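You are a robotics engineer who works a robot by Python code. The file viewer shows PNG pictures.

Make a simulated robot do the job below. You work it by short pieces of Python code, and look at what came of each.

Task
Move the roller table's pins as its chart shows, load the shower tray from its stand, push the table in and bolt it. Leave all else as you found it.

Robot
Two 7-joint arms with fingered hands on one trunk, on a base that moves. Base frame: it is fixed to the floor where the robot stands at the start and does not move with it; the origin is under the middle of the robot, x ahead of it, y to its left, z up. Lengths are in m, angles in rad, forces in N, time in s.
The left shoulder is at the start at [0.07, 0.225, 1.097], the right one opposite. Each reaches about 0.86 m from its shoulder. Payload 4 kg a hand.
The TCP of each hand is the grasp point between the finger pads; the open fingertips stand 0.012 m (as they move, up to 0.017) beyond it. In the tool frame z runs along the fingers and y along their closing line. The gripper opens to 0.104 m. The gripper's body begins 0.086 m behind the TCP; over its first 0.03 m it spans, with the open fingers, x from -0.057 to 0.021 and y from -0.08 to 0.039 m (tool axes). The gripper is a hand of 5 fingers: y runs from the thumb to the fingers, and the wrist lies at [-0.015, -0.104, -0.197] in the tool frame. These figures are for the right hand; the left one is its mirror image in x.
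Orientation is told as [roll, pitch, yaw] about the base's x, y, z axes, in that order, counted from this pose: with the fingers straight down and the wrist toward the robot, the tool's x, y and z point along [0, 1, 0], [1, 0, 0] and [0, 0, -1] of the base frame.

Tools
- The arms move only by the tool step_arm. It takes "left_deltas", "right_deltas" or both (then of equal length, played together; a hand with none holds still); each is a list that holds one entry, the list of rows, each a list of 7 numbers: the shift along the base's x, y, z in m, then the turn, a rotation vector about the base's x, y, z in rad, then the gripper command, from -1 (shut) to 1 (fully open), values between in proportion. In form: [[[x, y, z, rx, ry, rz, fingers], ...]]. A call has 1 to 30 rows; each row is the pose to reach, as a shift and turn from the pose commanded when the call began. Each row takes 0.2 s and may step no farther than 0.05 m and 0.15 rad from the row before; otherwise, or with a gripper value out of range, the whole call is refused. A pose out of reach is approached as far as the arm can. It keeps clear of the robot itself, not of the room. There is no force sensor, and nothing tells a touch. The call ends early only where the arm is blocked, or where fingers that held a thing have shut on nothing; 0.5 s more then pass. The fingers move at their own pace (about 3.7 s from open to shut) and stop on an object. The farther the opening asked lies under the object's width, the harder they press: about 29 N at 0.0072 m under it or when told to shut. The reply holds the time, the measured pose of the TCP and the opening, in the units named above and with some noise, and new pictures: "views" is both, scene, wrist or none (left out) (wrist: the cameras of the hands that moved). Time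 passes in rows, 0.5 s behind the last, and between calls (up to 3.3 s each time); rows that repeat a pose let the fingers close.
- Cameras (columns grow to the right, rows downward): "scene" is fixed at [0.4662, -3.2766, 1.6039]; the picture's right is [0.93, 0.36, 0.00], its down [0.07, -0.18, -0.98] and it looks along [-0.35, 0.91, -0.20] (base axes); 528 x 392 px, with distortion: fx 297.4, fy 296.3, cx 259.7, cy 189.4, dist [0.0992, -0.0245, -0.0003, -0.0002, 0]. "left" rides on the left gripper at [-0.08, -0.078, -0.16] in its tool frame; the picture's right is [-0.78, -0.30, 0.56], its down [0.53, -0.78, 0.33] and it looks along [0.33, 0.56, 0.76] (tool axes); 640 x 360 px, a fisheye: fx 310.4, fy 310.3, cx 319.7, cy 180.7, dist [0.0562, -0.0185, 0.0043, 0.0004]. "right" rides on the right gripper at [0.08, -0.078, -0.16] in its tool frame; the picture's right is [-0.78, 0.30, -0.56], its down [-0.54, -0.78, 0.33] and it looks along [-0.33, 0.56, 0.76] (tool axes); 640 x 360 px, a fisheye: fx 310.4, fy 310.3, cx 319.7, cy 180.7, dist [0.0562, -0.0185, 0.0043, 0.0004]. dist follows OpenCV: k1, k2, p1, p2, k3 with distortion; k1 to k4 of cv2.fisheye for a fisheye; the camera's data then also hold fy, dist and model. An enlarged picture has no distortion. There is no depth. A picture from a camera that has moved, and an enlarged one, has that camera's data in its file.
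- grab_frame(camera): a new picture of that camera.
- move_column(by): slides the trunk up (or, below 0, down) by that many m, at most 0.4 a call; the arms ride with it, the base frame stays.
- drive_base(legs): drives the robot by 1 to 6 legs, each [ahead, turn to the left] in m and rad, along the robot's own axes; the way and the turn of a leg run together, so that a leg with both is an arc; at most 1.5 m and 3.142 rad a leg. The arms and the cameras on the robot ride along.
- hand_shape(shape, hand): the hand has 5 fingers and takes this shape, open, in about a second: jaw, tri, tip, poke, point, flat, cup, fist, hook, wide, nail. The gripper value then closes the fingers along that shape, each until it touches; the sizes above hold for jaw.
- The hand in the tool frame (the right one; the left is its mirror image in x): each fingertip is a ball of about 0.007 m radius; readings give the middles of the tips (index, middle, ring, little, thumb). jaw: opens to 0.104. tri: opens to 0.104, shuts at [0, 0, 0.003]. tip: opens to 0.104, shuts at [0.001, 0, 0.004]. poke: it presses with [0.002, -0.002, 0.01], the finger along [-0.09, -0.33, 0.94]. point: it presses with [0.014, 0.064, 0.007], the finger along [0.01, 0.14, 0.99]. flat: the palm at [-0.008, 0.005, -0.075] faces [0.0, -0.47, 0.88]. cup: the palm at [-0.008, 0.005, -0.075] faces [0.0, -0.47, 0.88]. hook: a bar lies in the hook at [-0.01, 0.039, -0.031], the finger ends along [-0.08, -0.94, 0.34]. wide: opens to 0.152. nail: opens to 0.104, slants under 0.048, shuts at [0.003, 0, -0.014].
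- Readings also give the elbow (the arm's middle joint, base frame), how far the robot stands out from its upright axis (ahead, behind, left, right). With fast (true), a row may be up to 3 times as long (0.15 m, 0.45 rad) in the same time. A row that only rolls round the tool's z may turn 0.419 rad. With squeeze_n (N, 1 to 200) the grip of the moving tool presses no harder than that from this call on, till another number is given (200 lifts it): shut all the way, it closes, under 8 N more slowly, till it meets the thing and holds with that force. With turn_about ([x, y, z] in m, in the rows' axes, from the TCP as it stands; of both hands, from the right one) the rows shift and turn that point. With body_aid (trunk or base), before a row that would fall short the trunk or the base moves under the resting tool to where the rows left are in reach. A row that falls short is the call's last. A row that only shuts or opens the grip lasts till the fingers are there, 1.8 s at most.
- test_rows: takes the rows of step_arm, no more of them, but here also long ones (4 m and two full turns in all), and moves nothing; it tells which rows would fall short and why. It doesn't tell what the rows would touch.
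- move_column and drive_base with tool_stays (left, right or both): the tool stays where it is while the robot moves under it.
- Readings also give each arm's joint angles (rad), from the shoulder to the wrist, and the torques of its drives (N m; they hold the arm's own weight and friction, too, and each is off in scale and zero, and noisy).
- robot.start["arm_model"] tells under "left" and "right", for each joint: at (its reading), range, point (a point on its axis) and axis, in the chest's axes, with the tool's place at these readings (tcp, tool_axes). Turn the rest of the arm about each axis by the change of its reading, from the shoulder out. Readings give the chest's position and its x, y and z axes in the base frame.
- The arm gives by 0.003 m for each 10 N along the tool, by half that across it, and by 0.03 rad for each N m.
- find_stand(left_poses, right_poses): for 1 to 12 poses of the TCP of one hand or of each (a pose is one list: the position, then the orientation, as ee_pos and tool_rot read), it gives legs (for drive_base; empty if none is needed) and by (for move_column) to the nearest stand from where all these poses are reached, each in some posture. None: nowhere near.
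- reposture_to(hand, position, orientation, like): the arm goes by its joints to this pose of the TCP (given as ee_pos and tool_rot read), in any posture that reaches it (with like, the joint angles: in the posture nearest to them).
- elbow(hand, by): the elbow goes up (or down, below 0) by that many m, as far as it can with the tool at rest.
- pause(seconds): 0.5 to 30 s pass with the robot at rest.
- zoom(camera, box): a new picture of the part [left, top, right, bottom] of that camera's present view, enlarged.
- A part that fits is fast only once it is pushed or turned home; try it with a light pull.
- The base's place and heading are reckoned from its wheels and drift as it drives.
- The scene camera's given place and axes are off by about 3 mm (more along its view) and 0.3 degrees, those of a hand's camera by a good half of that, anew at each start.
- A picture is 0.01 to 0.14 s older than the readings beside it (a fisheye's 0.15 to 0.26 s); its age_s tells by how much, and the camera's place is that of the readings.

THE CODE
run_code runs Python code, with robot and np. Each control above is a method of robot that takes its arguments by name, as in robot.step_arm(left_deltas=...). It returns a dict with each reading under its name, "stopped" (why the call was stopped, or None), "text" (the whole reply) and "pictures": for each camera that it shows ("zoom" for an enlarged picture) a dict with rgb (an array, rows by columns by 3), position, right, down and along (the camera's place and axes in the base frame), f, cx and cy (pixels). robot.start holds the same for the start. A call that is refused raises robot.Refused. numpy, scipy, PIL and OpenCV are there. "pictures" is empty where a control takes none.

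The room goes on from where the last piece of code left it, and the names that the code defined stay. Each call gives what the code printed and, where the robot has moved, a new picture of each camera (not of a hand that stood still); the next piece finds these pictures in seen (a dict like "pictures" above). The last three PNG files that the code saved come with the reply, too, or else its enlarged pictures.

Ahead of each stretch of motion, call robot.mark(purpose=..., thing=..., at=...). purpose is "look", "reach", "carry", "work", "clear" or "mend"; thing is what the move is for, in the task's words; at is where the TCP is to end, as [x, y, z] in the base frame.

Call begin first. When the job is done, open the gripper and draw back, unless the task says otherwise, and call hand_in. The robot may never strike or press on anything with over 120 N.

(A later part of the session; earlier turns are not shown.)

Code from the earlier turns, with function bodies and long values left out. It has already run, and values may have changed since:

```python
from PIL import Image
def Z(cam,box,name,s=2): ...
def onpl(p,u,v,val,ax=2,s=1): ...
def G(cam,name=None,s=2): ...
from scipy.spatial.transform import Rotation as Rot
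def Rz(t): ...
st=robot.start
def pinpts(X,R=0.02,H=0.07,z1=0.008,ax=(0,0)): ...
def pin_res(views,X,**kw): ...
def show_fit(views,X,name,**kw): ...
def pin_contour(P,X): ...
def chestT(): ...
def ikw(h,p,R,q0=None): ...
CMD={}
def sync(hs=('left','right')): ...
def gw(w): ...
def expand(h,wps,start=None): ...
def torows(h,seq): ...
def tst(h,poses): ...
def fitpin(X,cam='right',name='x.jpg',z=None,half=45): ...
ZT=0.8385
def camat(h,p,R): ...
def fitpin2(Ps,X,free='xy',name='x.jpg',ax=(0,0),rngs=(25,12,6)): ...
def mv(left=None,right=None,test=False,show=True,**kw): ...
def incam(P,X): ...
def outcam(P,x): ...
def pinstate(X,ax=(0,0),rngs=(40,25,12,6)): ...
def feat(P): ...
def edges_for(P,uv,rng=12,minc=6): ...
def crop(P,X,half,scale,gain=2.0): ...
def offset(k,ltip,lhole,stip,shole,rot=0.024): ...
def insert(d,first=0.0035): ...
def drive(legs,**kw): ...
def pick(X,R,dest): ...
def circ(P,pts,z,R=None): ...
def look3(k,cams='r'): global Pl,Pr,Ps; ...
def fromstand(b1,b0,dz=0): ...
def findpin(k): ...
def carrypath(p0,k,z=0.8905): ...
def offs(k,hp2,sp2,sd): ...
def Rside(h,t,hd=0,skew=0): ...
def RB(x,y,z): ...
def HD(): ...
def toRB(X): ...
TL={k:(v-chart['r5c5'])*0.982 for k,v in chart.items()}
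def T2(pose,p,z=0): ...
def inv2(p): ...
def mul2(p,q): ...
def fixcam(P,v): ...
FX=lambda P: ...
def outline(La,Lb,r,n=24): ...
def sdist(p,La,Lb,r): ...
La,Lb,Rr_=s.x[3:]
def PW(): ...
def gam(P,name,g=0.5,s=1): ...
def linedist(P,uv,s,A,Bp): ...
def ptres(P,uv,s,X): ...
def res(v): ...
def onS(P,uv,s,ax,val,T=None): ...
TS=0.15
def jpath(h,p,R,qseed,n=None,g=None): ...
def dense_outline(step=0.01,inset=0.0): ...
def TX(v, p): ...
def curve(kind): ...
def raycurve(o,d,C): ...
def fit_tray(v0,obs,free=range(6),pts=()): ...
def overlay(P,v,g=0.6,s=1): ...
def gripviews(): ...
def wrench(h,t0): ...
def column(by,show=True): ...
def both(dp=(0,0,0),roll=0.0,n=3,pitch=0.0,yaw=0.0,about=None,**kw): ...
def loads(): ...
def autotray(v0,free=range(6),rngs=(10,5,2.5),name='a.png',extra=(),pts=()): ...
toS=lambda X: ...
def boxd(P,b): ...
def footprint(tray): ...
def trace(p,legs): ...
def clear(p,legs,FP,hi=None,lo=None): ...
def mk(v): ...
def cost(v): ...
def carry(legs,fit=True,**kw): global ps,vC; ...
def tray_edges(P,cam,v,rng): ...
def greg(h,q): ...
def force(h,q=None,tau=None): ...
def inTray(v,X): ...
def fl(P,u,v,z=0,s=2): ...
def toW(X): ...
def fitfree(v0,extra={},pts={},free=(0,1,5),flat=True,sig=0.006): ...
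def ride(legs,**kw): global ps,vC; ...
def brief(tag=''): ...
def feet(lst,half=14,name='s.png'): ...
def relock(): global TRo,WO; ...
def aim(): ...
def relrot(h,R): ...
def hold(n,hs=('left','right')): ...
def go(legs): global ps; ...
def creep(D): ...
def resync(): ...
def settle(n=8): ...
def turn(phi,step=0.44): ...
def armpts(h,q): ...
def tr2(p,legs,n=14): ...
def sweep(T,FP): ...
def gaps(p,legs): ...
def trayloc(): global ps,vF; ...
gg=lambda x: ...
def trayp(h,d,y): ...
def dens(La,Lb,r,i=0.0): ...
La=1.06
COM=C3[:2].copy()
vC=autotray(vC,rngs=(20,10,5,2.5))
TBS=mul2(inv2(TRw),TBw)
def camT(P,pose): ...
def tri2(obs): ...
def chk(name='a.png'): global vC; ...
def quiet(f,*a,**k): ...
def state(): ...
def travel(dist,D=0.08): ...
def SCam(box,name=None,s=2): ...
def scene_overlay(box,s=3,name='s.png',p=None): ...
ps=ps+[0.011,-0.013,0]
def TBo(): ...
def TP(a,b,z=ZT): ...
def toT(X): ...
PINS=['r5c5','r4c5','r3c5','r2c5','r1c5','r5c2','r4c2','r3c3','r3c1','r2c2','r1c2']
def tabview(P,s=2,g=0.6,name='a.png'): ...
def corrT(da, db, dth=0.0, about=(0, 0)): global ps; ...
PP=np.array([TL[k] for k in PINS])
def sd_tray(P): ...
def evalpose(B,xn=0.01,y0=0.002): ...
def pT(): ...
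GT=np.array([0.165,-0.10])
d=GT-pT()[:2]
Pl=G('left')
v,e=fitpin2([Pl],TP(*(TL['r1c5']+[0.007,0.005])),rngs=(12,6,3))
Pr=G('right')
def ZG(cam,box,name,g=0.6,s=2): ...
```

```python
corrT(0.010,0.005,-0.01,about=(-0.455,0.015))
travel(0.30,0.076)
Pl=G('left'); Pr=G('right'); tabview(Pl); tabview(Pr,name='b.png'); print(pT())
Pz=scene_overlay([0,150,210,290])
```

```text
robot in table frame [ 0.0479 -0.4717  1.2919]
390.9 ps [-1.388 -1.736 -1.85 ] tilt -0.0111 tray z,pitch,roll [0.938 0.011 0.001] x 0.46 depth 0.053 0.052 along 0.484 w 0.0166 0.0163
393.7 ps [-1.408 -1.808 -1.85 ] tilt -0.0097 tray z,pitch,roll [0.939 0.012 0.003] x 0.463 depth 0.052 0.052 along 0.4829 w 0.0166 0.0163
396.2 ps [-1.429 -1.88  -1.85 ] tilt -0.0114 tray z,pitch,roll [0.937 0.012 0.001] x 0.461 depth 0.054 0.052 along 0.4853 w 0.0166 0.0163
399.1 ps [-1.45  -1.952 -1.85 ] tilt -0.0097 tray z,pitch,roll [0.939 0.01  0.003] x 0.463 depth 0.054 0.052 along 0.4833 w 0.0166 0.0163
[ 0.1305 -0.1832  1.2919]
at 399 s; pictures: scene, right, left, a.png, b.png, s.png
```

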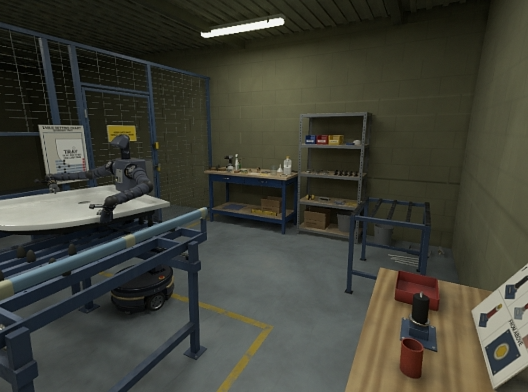

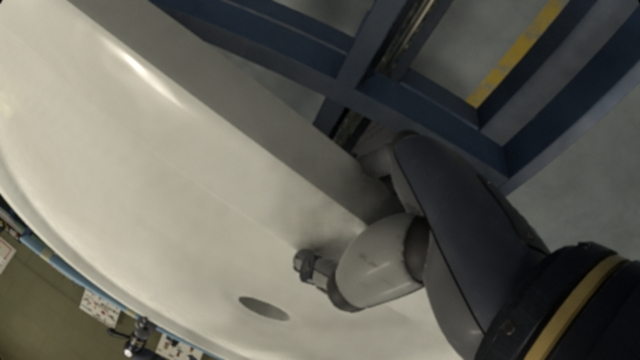

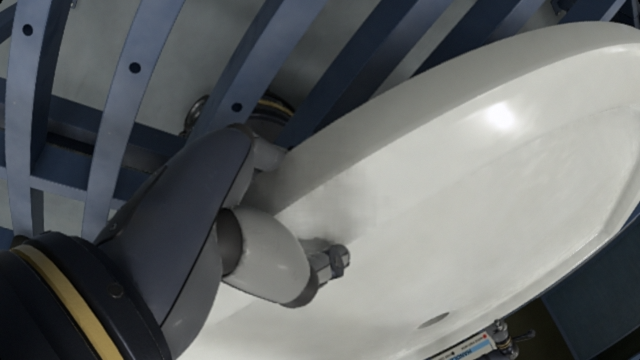

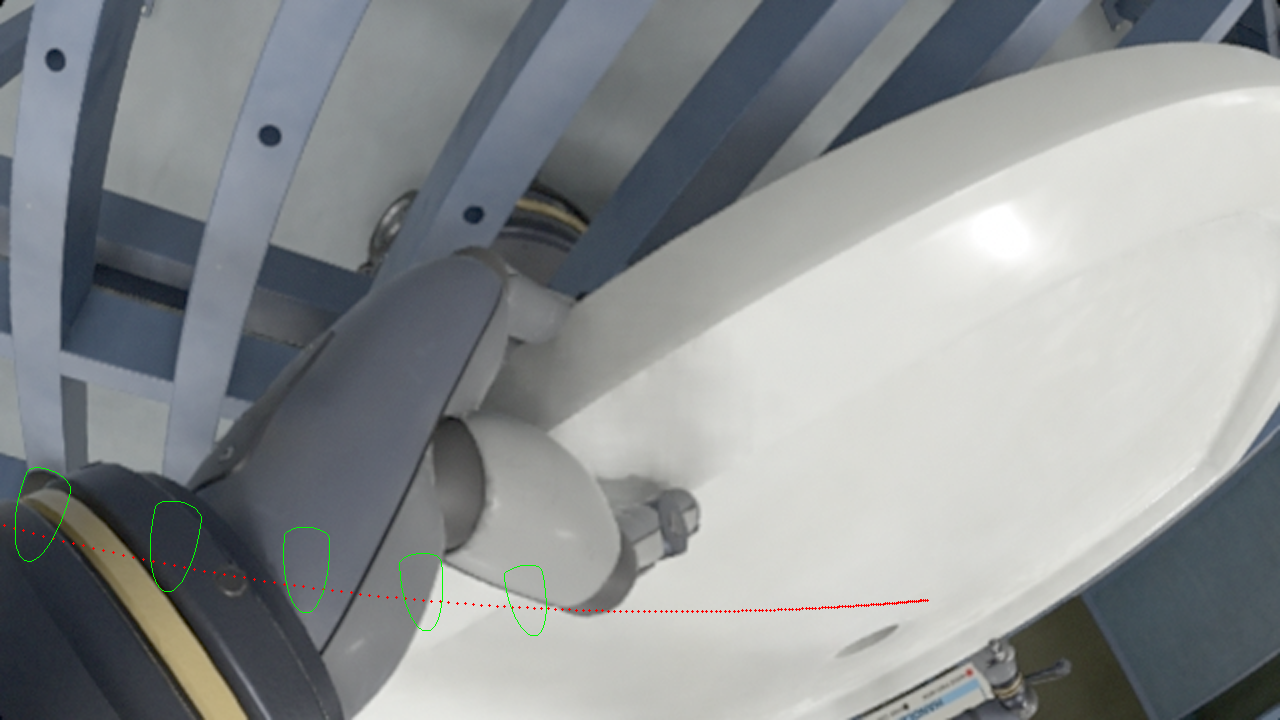

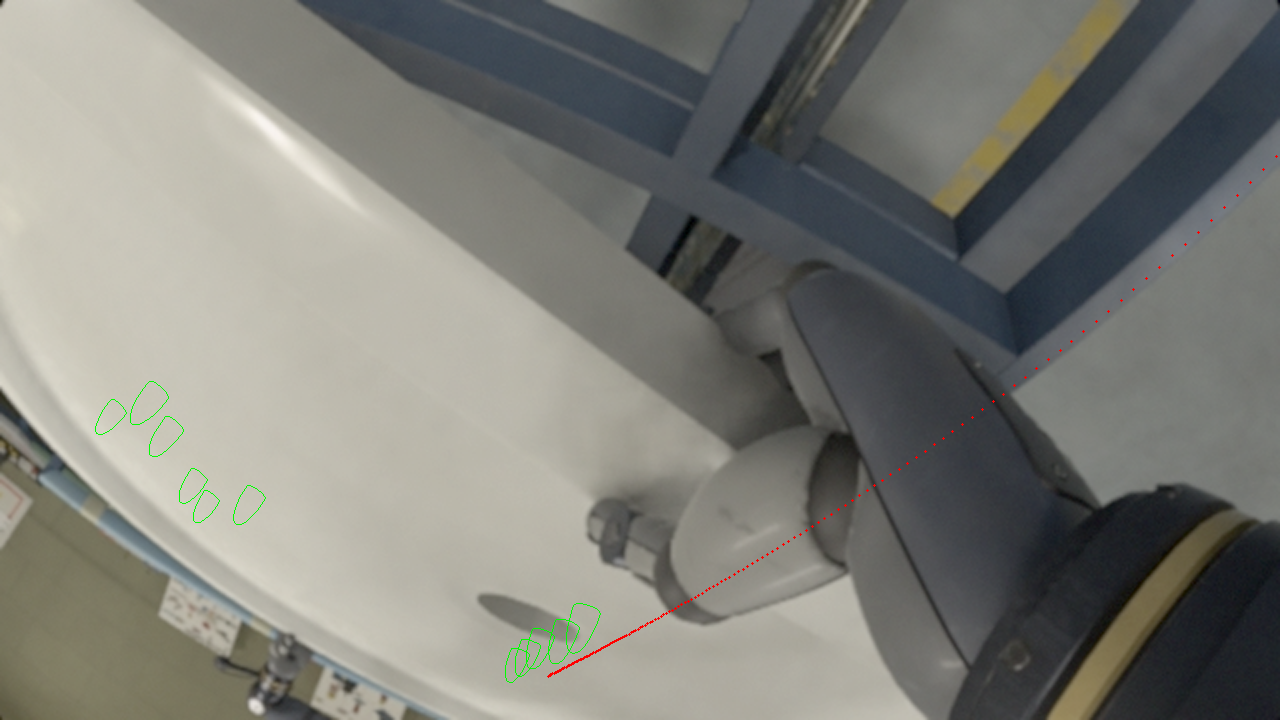

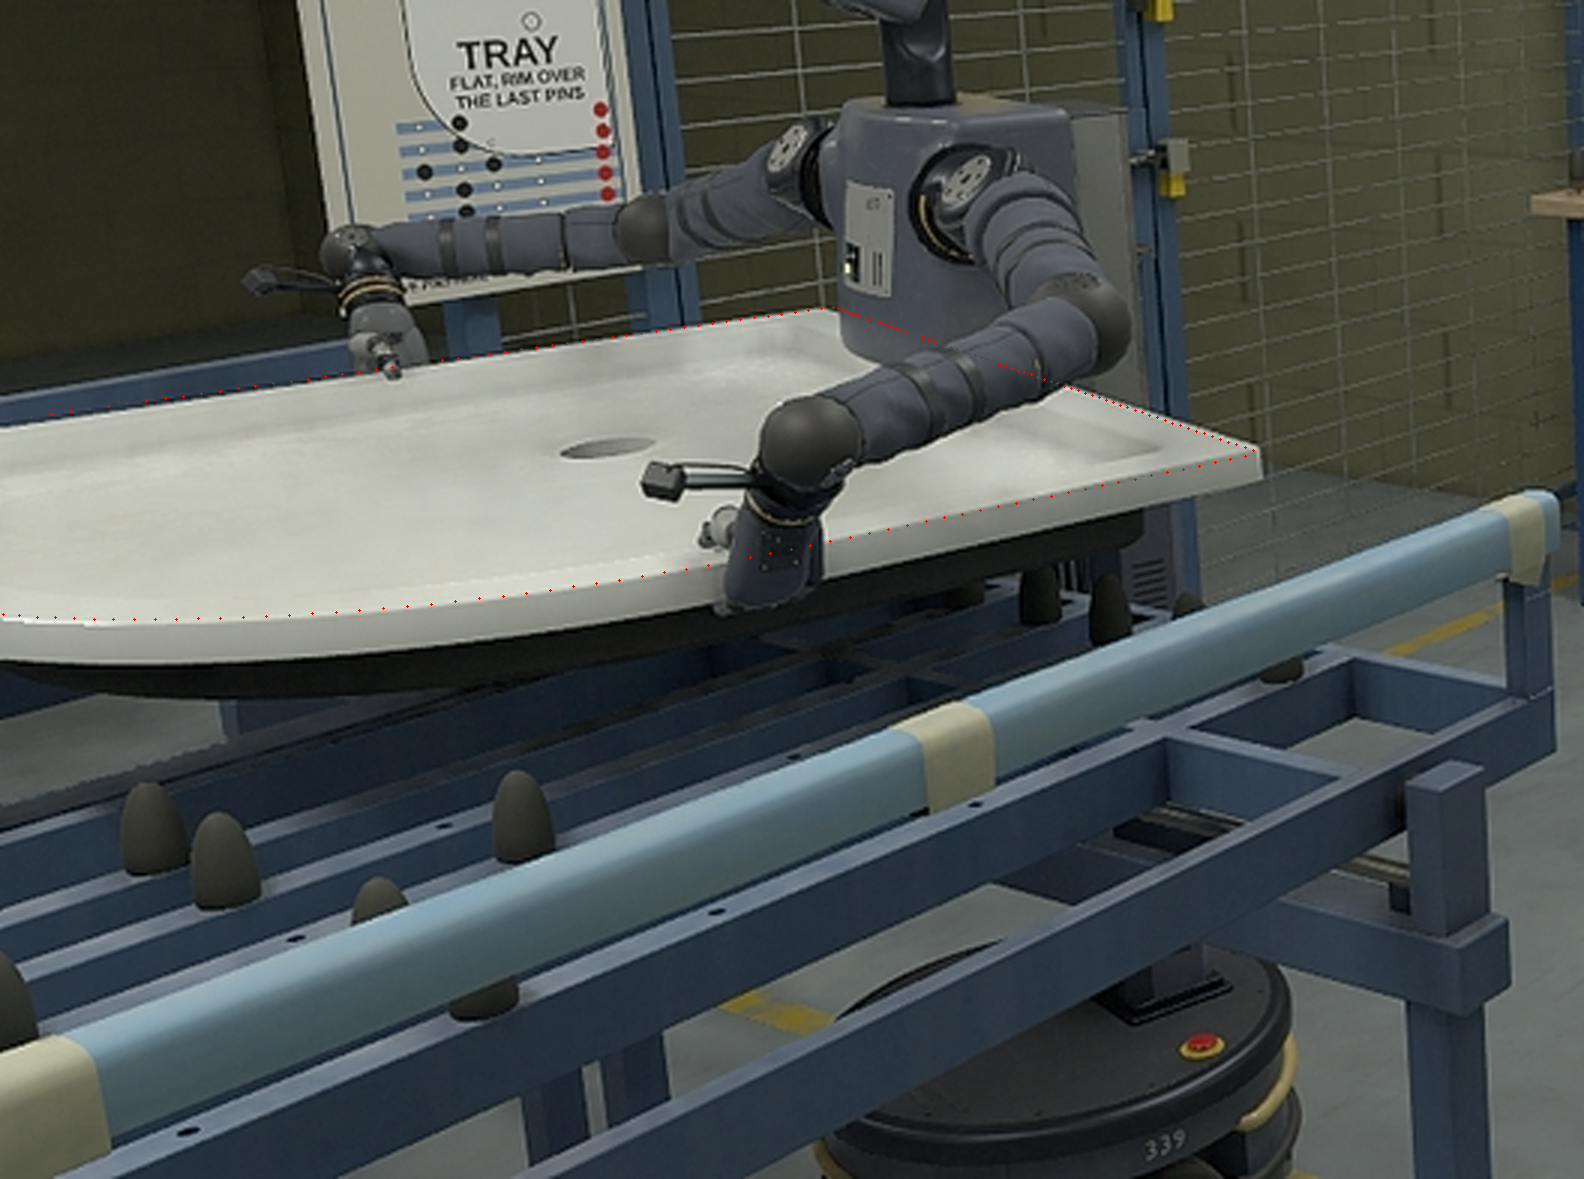

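```python
dd=[]
for k,uv in (('r1c4',(55,60)),('r2c4',(270,135)),('r3c4',(473,214))): dd.append(toT(onpl(Pl,*uv,ZT,s=2))[:2]-TL[k]); print(k,dd[-1])
eR=[toT(onpl(Pr,*uv,ZT,s=2)) for uv in ((1030,381),(1150,285),(1270,170))]; print(eR)
print([toT(onpl(Pr,*uv,ZT,s=2)) for uv in ((1019,352),(712,176),(674,156),(652,193),(755,5),(800,5))])
m=np.mean(dd,0); dth=(np.mean([e[1] for e in eR])+0.083-m[1])/(np.mean([e[0] for e in eR])+0.3414); print(m,dth)
assert np.abs(m).max()<0.015 and abs(dth)<0.015
corrT(m[0],m[1],dth,about=TL['r2c4'])
dist=(-0.102-pT()[1])/np.sin(pT()[2]); print(dist)
travel(dist,0.05)
print(pT(),evalpose(pT())[:3])
Pl=G('left'); Pr=G('right'); tabview(Pl); tabview(Pr,name='b.png')
```

```text
r1c4 [-0.0016 -0.0015]
r2c4 [-0.     -0.0006]
r3c4 [-0.002  -0.0004]
[array([ 0.6994, -0.0883,  0.8385]), array([ 0.7986, -0.0888,  0.8385]), array([ 0.8925, -0.0866,  0.8385])]
[array([ 0.7128, -0.0635,  0.8385]), array([0.7116, 0.1502, 0.8385]), array([0.712 , 0.1726, 0.8385]), array([0.6846, 0.1742, 0.8385]), array([0.8027, 0.1716, 0.8385]), array([0.8125, 0.1544, 0.8385])]
[-0.0012 -0.0008] -0.003591737104835607
robot in table frame [ 0.1337 -0.1807  1.2955]
0.08179596932373973
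401.4 ps [-1.464 -1.994 -1.847] tilt -0.0111 tray z,pitch,roll [0.938 0.008 0.003] x 0.463 depth 0.054 0.053 along 0.4817 w 0.0166 0.0163
403.6 ps [-1.475 -2.033 -1.847] tilt -0.0109 tray z,pitch,roll [0.938 0.008 0.003] x 0.463 depth 0.054 0.051 along 0.4841 w 0.0166 0.0163
[ 0.1559 -0.102   1.2955] ({'plate': np.float64(0.017246364926241986), 'wall': np.float64(0.013828217729307705), 'hand': np.float64(0.03057398179367456), 'rail': np.float64(0.09324068876134196), 'col': np.float64(0.031123552595999075), 'r5c2': np.float64(0.0411717822706923)}, {'r5c5': np.float64(-0.046), 'r4c5': np.float64(-0.015), 'r3c5': np.float64(0.002), 'r2c5': np.float64(0.033), 'r1c5': np.float64(0.108), 'r5c2': np.float64(-0.046), 'r4c2': np.float64(0.034), 'r3c3': np.float64(0.035), 'r3c1': np.float64(0.253), 'r2c2': np.float64(0.218), 'r1c2': np.float64(0.317)}, array([0.3111, 0.359 , 0.    ]))
at 404 s; pictures: scene, right, left, a.png, b.png
```

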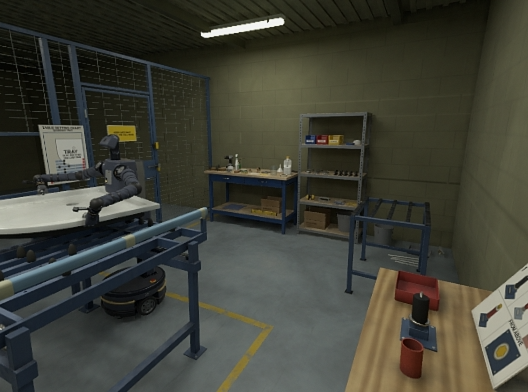

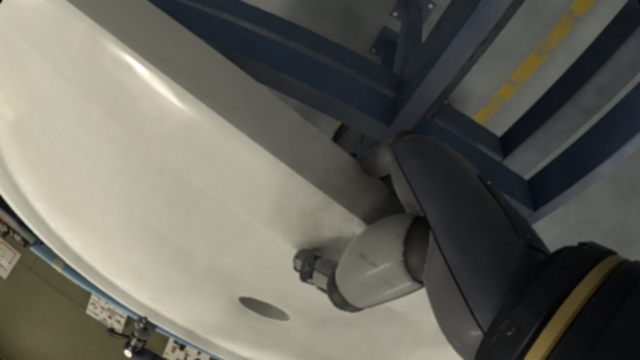

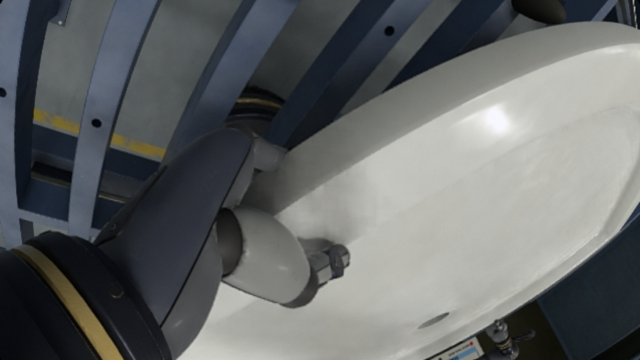

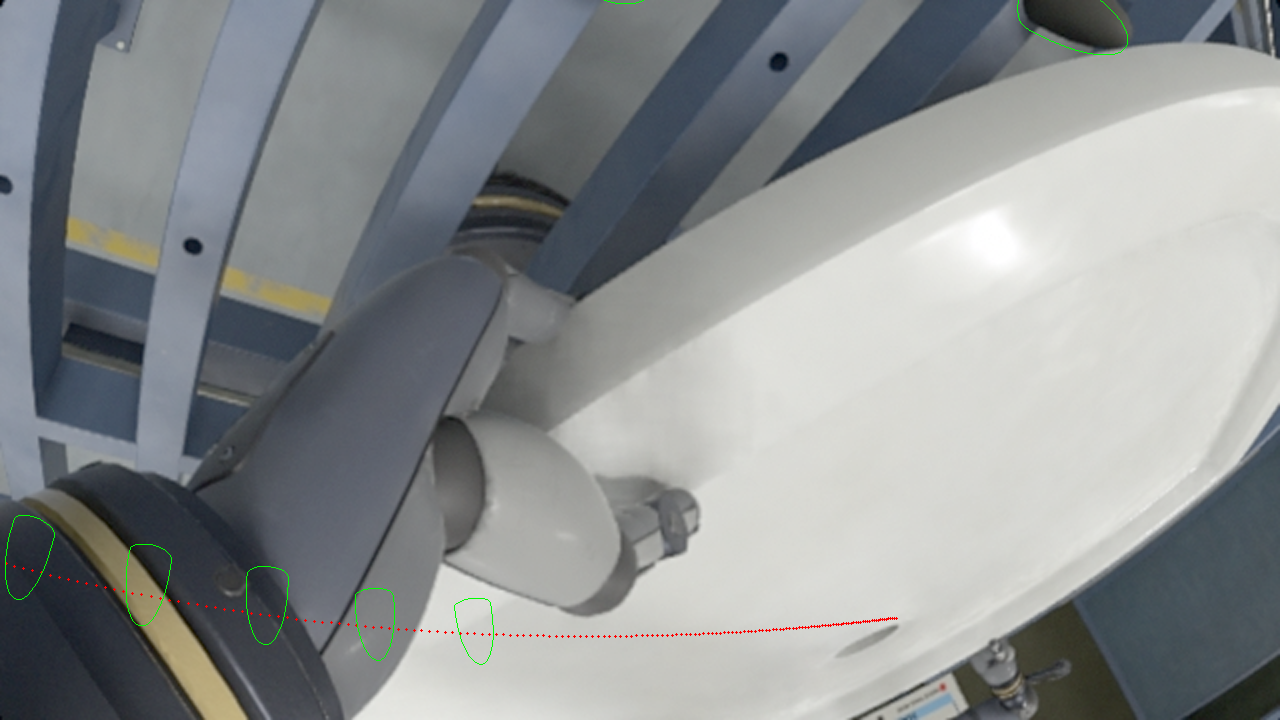

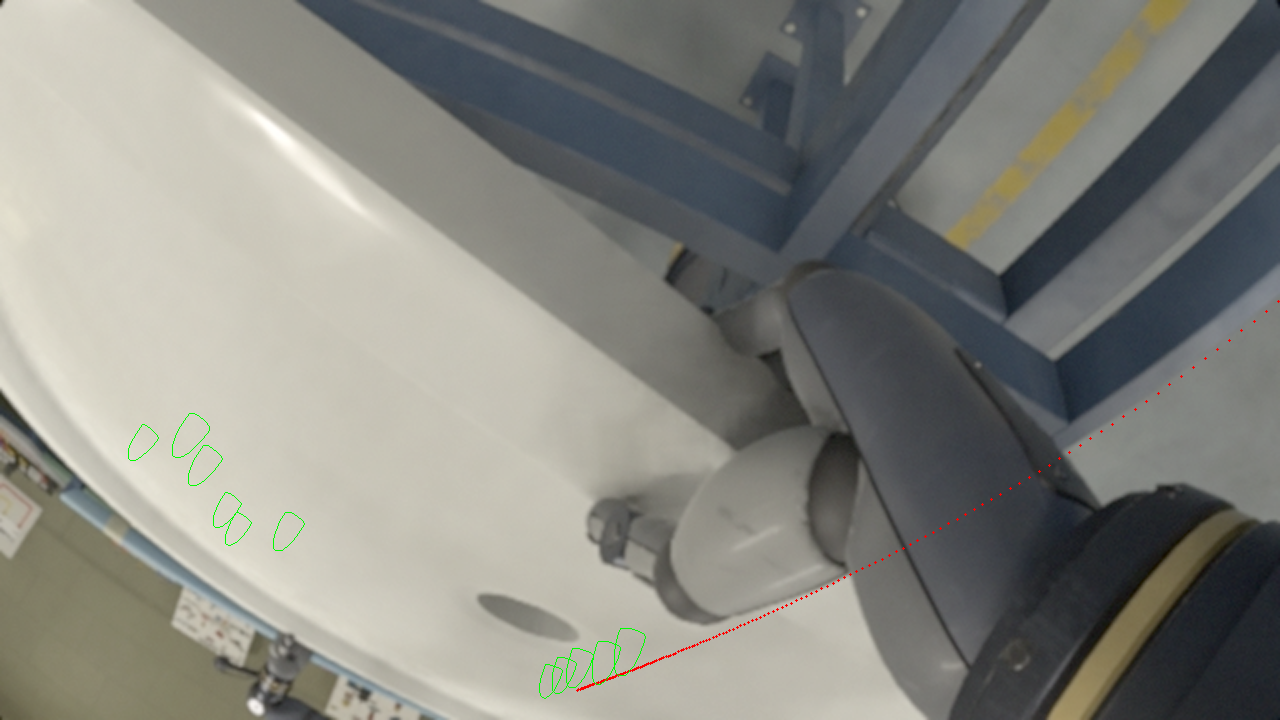

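```python
dd=[]
for k,uv in (('r1c4',(4,185)),('r2c4',(193,246)),('r4c3',(779,61))): dd.append(toT(onpl(Pl,*uv,ZT,s=2))[:2]-TL[k]); print(k,dd[-1])
eR=[toT(onpl(Pr,*uv,ZT,s=2)) for uv in ((1070,447),(1170,379),(1270,297))]; print(eR)
m=np.mean(dd[:2],0); dth=(np.mean([e[1] for e in eR])+0.083-m[1])/(np.mean([e[0] for e in eR])+0.4); print(m,dth)
corrT(m[0],m[1],dth,about=[-0.4,0.363])
def trayT(v=None):
    v=vC if v is None else v
    o=toT(TX(v,[0,0,0.06])); T=np.array([o[0],o[1],v[5]-TBo()[2]]); Pt=(PP-T[:2])@Rz(T[2])[:2,:2]
    print('tray on table: sq corner',o.round(3),'yaw off',round((T[2])%(2*np.pi)-np.pi,4),'z',(v[2]-ZT).round(4),'tilt',v[3:5].round(4),{k:float(x) for k,x in zip(PINS,sd_tray(Pt).round(3)) if x<0.1}); return T
trayT()
robot.mark(purpose='carry',thing='shower tray',at=RB(0.499,-0.48,ZT+0.083).tolist())
for h in CMD: print(tst(h,[(CMD[h][0]+Rz(HD())@[0.027,-0.003,z],CMD[h][1]) for z in (-0.01,-0.08)]+[(RB(0.499,0.476 if h=='left' else -0.48,ZT+0.083),Rside(h,TS,HD()))]))
both((0.027,-0.003,-0.012),pitch=-0.005,n=7,show=False); brief()
vC[:3]+=Rz(HD())@[0.027,-0.003,-0.012]; state(); trayT()
```

```text
r1c4 [-0.0007  0.0043]
r2c4 [0.0002 0.0049]
r4c3 [-0.0026  0.0063]
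[array([ 0.694 , -0.079 ,  0.8385]), array([ 0.7832, -0.079 ,  0.8385]), array([ 0.8674, -0.0755,  0.8385])]
[-0.0002  0.0046] 0.0004993541834582652
robot in table frame [ 0.1559 -0.1069  1.295 ]
tray on table: sq corner [ 0.654 -0.262  1.003] yaw off -0.2797 z 0.0992 tilt [0.0078 0.003 ] {'r5c5': -0.071, 'r4c5': -0.04, 'r3c5': -0.023, 'r2c5': 0.008, 'r1c5': 0.092, 'r5c2': -0.032, 'r4c2': 0.045, 'r3c3': 0.037}
every row is in reach
every row is in reach
 405.5 None tilt -0.0115 0.0005 cz 1.2501 | l err [  7.  -2. -23.] F [  8.   4. -52.] | r err [  7.   0. -26.] F [  4.  -9. -52.]
405.5 ps [-1.475 -2.029 -1.847] tilt -0.0115 tray z,pitch,roll [ 0.925  0.012 -0.001] x 0.488 depth 0.056 0.05 along 0.4861 w 0.0166 0.0163
tray on table: sq corner [ 0.662 -0.239  0.99 ] yaw off -0.2805 z 0.0861 tilt [ 0.0122 -0.0006] {'r5c5': -0.046, 'r4c5': -0.015, 'r3c5': 0.002, 'r2c5': 0.034, 'r5c2': -0.047, 'r4c2': 0.033, 'r3c3': 0.033}
at 405 s; pictures: scene, right, left
```

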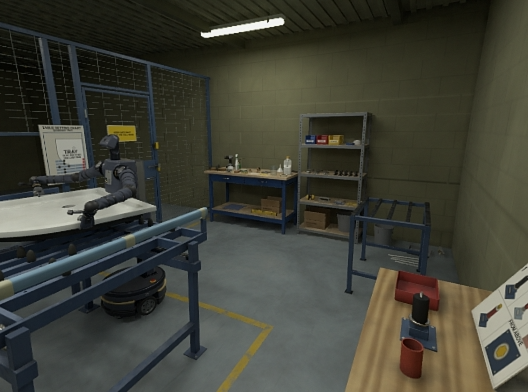

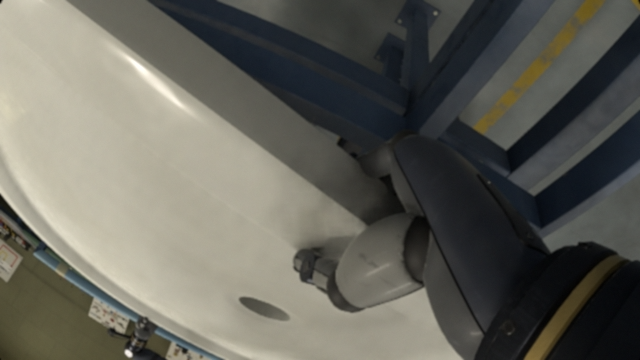

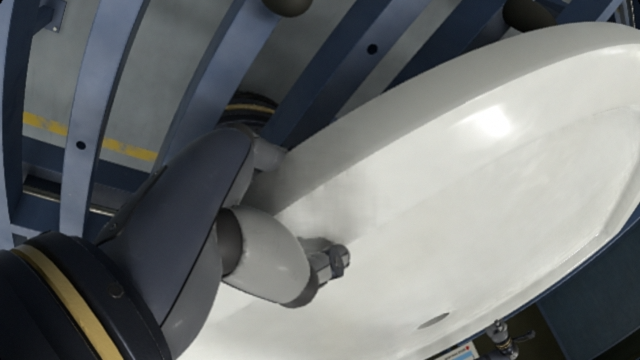

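```python
both((0.003,0,-0.064),pitch=0.003,n=13,show=False); brief()
vC[2]-=0.064; state(); trayT(); print([st[h+'_joint angles'] for h in CMD])
Pz=scene_overlay([0,150,210,290])
```

```text
408.5 None tilt -0.0114 0.0004 cz 1.2501 | l err [  4.   0. -22.] F [  5.   7. -52.] | r err [  2.   2. -24.] F [  2. -12. -52.]
408.5 ps [-1.475 -2.029 -1.847] tilt -0.0114 tray z,pitch,roll [ 0.863  0.011 -0.003] x 0.489 depth 0.056 0.05 along 0.4843 w 0.0166 0.0163
tray on table: sq corner [ 0.654 -0.24   0.927] yaw off -0.2891 z 0.0247 tilt [ 0.0112 -0.0025] {'r5c5': -0.044, 'r4c5': -0.011, 'r3c5': 0.007, 'r2c5': 0.039, 'r5c2': -0.049, 'r4c2': 0.031, 'r3c3': 0.03}
[[0.808, 1.091, -0.806, 0.742, 2.046, -1.703, 1.073], [0.733, 1.016, -0.527, 0.712, 1.841, -1.792, 1.096]]
at 409 s; pictures: scene, right, left, s.png
```

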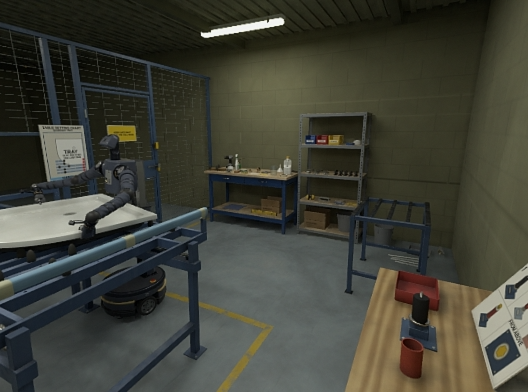

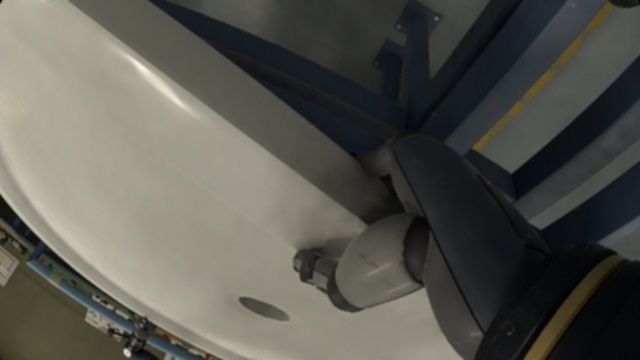

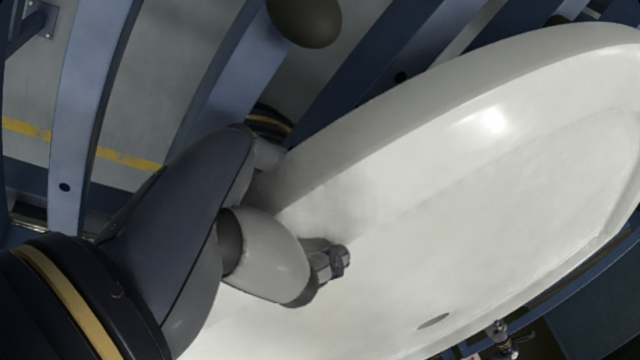

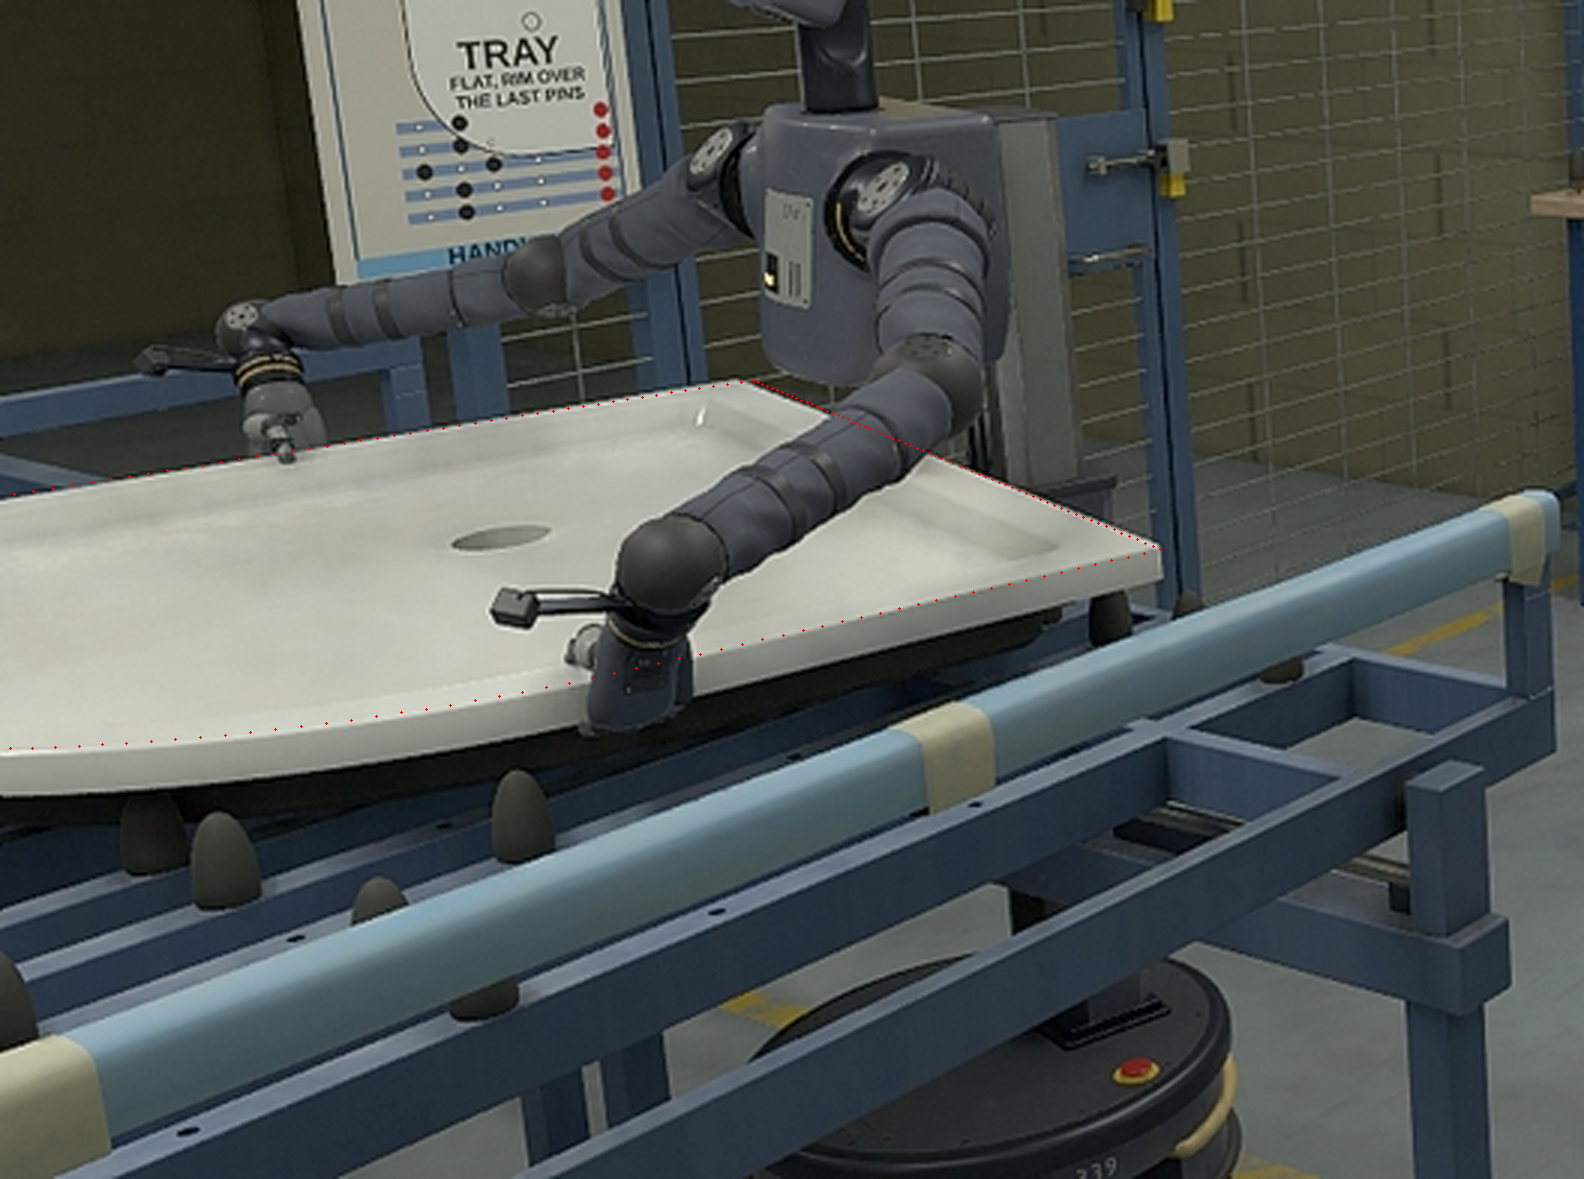

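```python
TG={h:np.r_[st[h+'_ee_pos'][:2],ZT+0.085] for h in CMD}; RG={h:Rside(h,TS,HD()) for h in CMD}
print([toRB(TG[h]) for h in TG],[tst(h,[(TG[h],RG[h])]) for h in TG])
both((0,0,-0.022),n=6,show=False); brief()
mv(**{h:[(TG[h],RG[h],None,7)] for h in TG},show=False); brief(); loads()
vC[2]-=0.024; state(); trayT()
Pz=scene_overlay([0,150,210,290])
```

```text
[array([0.4989, 0.4812, 0.9235]), array([ 0.4995, -0.473 ,  0.9235])] ['every row is in reach', 'every row is in reach']
 410.0 None tilt -0.0111 0.0003 cz 1.2502 | l err [  2.  -1. -21.] F [  4.   8. -50.] | r err [  2.  -0. -22.] F [  3. -13. -50.]
 411.9 None tilt 0.0 0.0017 cz 1.2508 | l err [-3. -1.  4.] F [-3.  5.  4.] | r err [-2. -1.  2.] F [ 5. -8. -1.]
left RB [0.496  0.4798 0.9275] dtau [-1.1 -4.8 -1.5  0.6 -1.6  1.6  0. ] rot [-0.032 -0.005  0.005] fy [0.011, 0.0027, 0.0093, 0.0333, -0.0166]
right RB [ 0.4979 -0.4735  0.925 ] dtau [-1.5 -1.3 -1.3  0.3 -0.7 -0.5 -0.2] rot [ 0.048 -0.013  0.002] fy [0.0092, 0.0023, 0.007, 0.0438, -0.0176]
tilt 0.0 chest [-1.4009, -1.3502, 1.2508]
411.9 ps [-1.475 -2.029 -1.847] tilt 0.0 tray z,pitch,roll [ 0.842  0.001 -0.002] x 0.49 depth 0.055 0.052 along 0.4822 w 0.014 0.0145
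tray on table: sq corner [ 0.657 -0.241  0.902] yaw off -0.2897 z 0.0039 tilt [ 0.0014 -0.002 ] {'r5c5': -0.043, 'r4c5': -0.011, 'r3c5': 0.007, 'r2c5': 0.04, 'r5c2': -0.047, 'r4c2': 0.033, 'r3c3': 0.033}
at 412 s; pictures: scene, right, left, s.png
```

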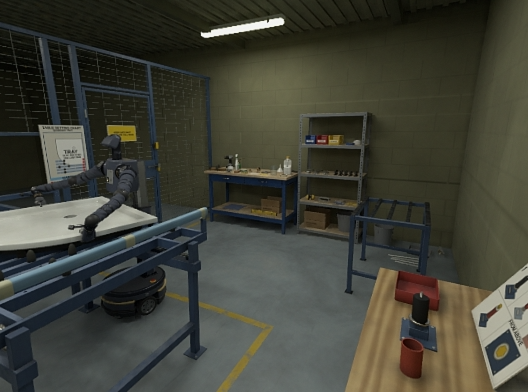

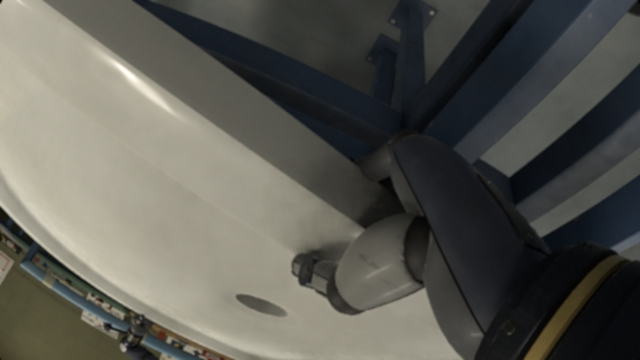

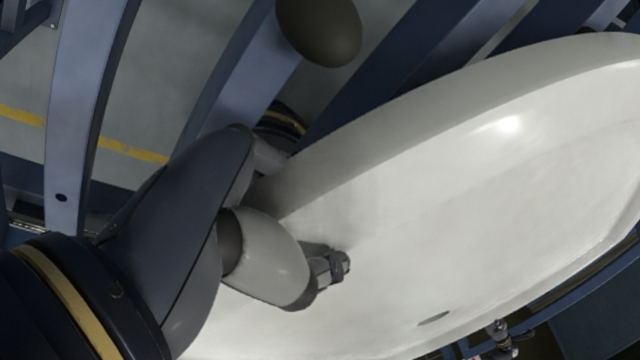

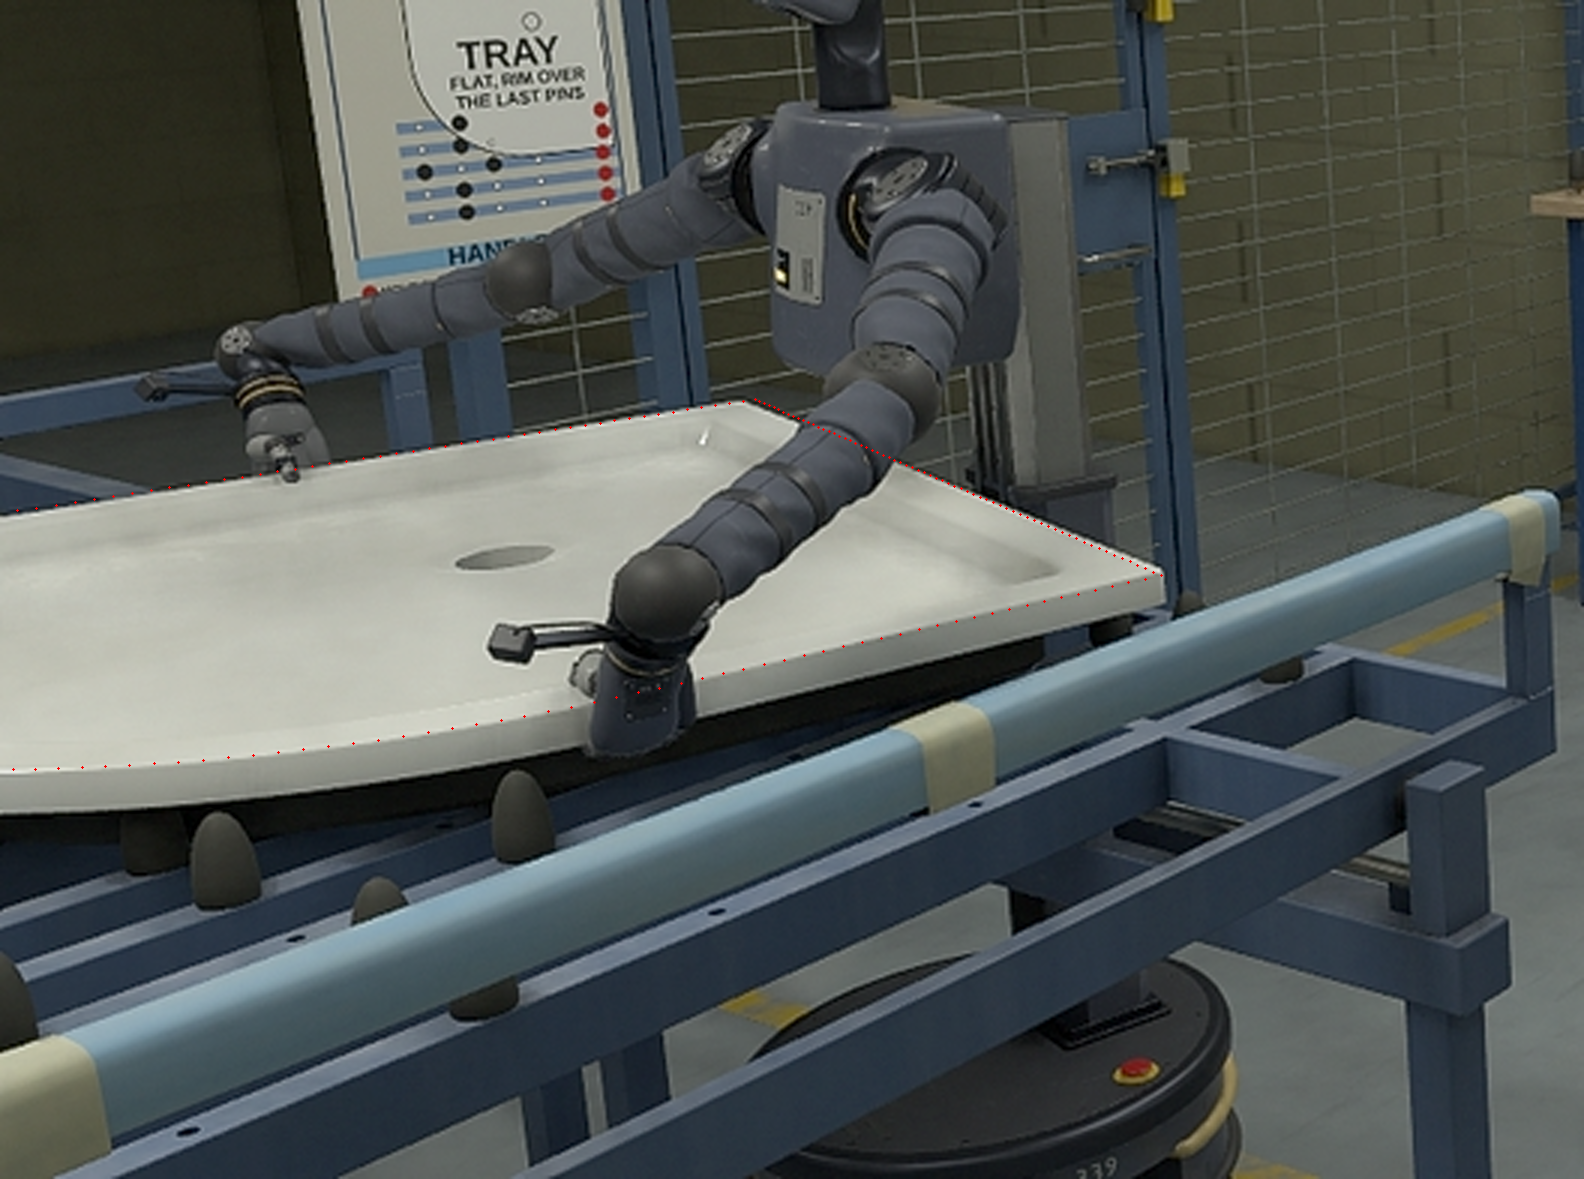

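```python
vs=[quiet(autotray,vC,name=None)]; v0=vs[0].copy(); v0[5]+=0.004; v0[3:5]=0; v0[2]=ZT+0.002
hd=v0[5]-np.pi/2; SK=0.4
def Tpose(v): o=TX(v,[0,0,0]); return np.array([o[0],o[1],v[5]])
T0=Tpose(v0); T1=mul2(TBo(),[0.860,-0.053,np.pi]); T1[2]=T0[2]+((T1[2]-T0[2]+np.pi)%(2*np.pi)-np.pi); print(T0,T1)
Rr0=Rside('right',TS,hd,SK); print('tool z in RB',Rz(-HD())@Rr0[:,2])
gR=np.array([0.045,-0.165]); 
q=np.array(st['right_joint angles'])
for t in np.linspace(0,1,6): q,e,_=ikw('right',T2(T0,[0.04,-0.486+t*0.321],ZT+0.084),Rside('right',TS,hd,SK*t),q)
print(q.round(2),e)
for t in np.linspace(0,1,4):
    T=T0+(T1-T0)*t; q,e,P_=ikw('right',T2(T,gR,ZT+0.084),Rside('right',TS,T[2]-np.pi/2,SK),q); print(q.round(2),round(e,4))
print(tst('right',[(T2(T0,gR,ZT+0.084),Rr0),(T2(T1,gR,ZT+0.084),Rside('right',TS,T1[2]-np.pi/2,SK))]))
```

```text
[-1.8847 -1.156  -0.4063] [-2.1065 -1.3174 -0.1204]
tool z in RB [ 0.3942  0.9068 -0.1494]
[ 1.    2.03 -2.06  1.67  2.81 -1.01  0.68] 2.840123345564282e-06
[ 1.    2.04 -2.06  1.69  2.81 -1.    0.69] 0.0
[ 0.99  1.84 -1.89  1.47  2.76 -1.13  0.79] 0.0
[ 1.01  1.61 -1.78  1.13  2.7  -1.34  0.83] 0.0
[ 1.04  1.25 -1.73  0.53  2.65 -1.66  0.75] 0.0
every row is in reach
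at 412 s; pictures: scene
```

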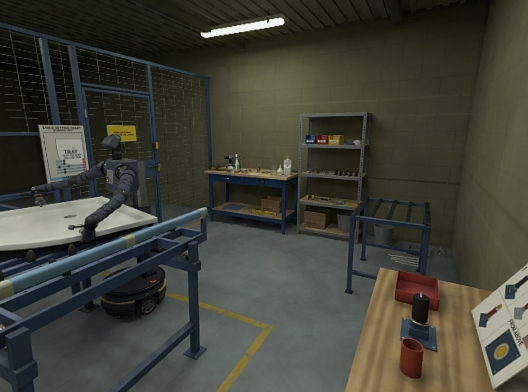

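```python
pR=T2(T0,gR,ZT+0.084)
robot.mark(purpose='reach',thing='shower tray',at=pR.tolist())
g5=gw(0.052)
mv(right=[(None,None,g5,1),(T2(T0,[0.035,-0.44],ZT+0.083),Rside('right',TS,hd,0.05),g5,2),(T2(T0,[0.035,-0.20],ZT+0.083),Rside('right',TS,hd,SK*0.92),g5,6),(pR,Rr0,g5,2)]); brief()
```

```text
415.9 right [-1.9129, -1.3246, 0.9207] err [-4.4  0.7 -1.8] rerr [-0.024  0.002  0.02 ] w 0.0522 q [1.073, 2.028, -2.1, 1.641, 2.791, -1.04, 0.67] el [-1.8673, -1.0977, 1.3045] tau [-3.35, 9.35, 2.01, 2.25, 1.14, -2.39, 0.65]
 415.9 None tilt -0.0005 0.0009 cz 1.25 | l err [-2. -1.  3.] F [-5.  6. -2.] | r err [ 1. -4. -2.] F [ 3. -8. -8.]
at 416 s; pictures: scene, right
```

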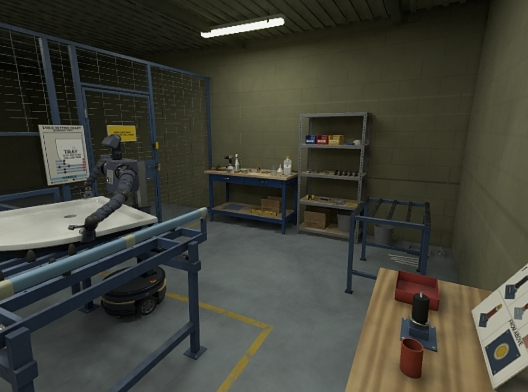

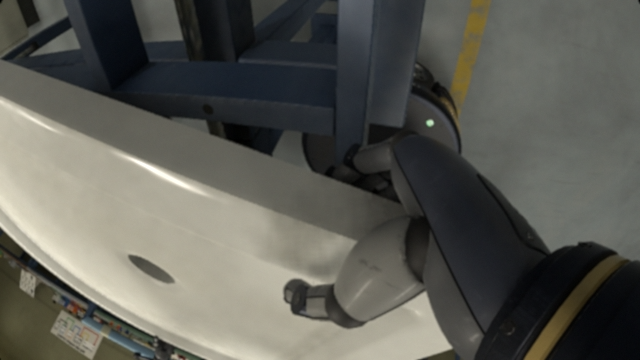

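```python
mv(right=[(None,None,-1,2)]); print(st['right_fingertips']); brief()
robot.mark(purpose='carry',thing='shower tray',at=T2(T1,gR,ZT+0.084).tolist())
Rh=Rz(hd)
GL={h:(T2(inv2(T0),CMD[h][0][:2])[:2],Rz(-T0[2])@CMD[h][1]) for h in CMD}; print({h:GL[h][0] for h in GL})
LIFT={'left':(0.032,0.035),'right':(0.024,-0.025)}
def gpose(h,T,up):
    return T2(T,GL[h][0],ZT+0.085+up*LIFT[h][0]),Rot.from_rotvec(Rz(T[2]-np.pi/2)@[up*LIFT[h][1],0,0]).as_matrix()@Rz(T[2])@GL[h][1]
mv(**{h:[(*gpose(h,T0,1),None,7)] for h in CMD}); brief()
vC=autotray(vC,rngs=(20,10,5,2.5)); trayT()
for h in CMD: print(h,inTray(vC,st[h+'_ee_pos']))
```

```text
418.6 right [-1.9132, -1.3238, 0.9221] err [-4.7  1.5 -0.4] rerr [-0.046 -0.024  0.022] w 0.0085 q [1.091, 2.016, -2.122, 1.616, 2.813, -1.075, 0.651] el [-1.8681, -1.1037, 1.296] tau [-3.84, 9.16, 1.75, 1.59, 0.58, -1.93, 0.6]
[[0.0032, 0.0034, 0.0019], [-0.0112, -0.0023, 0.0], [-0.026, -0.0018, -0.0022], [-0.0417, 0.0361, -0.012], [-0.0002, -0.0234, 0.001]]
 418.6 None tilt -0.0004 0.001 cz 1.2501 | l err [-2. -1.  3.] F [-3.  6. -2.] | r err [ 0. -5. -0.] F [ 4. -7. -5.]
{'left': array([ 1.0067, -0.4796]), 'right': array([ 0.045, -0.165])}
420.5 left [-1.1493, -1.9958, 0.9403] err [  0.2  -1.4 -15.2] rerr [ 0.022  0.075 -0.001] w 0.0147 q [0.881, 1.007, -0.824, 0.59, 1.97, -1.775, 1.042] el [-1.0283, -1.7475, 1.1414] tau [28.55, 20.51, 11.08, 7.64, 7.23, -3.41, 0.09]
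420.5 right [-1.9106, -1.324, 0.9436] err [-2.1  1.3 -3.9] rerr [-0.052 -0.039  0.017] w 0.0086 q [1.25, 2.135, -2.108, 1.665, 2.632, -1.145, 0.806] el [-1.8378, -1.0716, 1.2913] tau [-0.52, 5.97, 9.52, 6.11, 4.17, -3.63, 0.14]
 420.5 None tilt -0.006 -0.0013 cz 1.2493 | l err [  1.   1. -15.] F [  8.   8. -44.] | r err [-0. -2. -4.] F [ -4. -13. -28.]
tray [-1.6076 -1.7914  0.8547  0.0264  0.0027 -0.383 ] RB [ 0.4884 -0.0197  0.8547] yaw rel 1.584 res 0.25 [20, 19, 16, 13, 20, 15]
tray on table: sq corner [ 0.671 -0.231  0.929] yaw off -0.2626 z 0.0162 tilt [0.0264 0.0027] {'r5c5': -0.049, 'r4c5': -0.019, 'r3c5': -0.004, 'r2c5': 0.025, 'r5c2': -0.048, 'r4c2': 0.032, 'r3c3': 0.032}
left [ 1.0053 -0.4919  0.0874]
right [ 0.0481 -0.1533  0.0791]
at 420 s; pictures: scene, right, left, a.png
```

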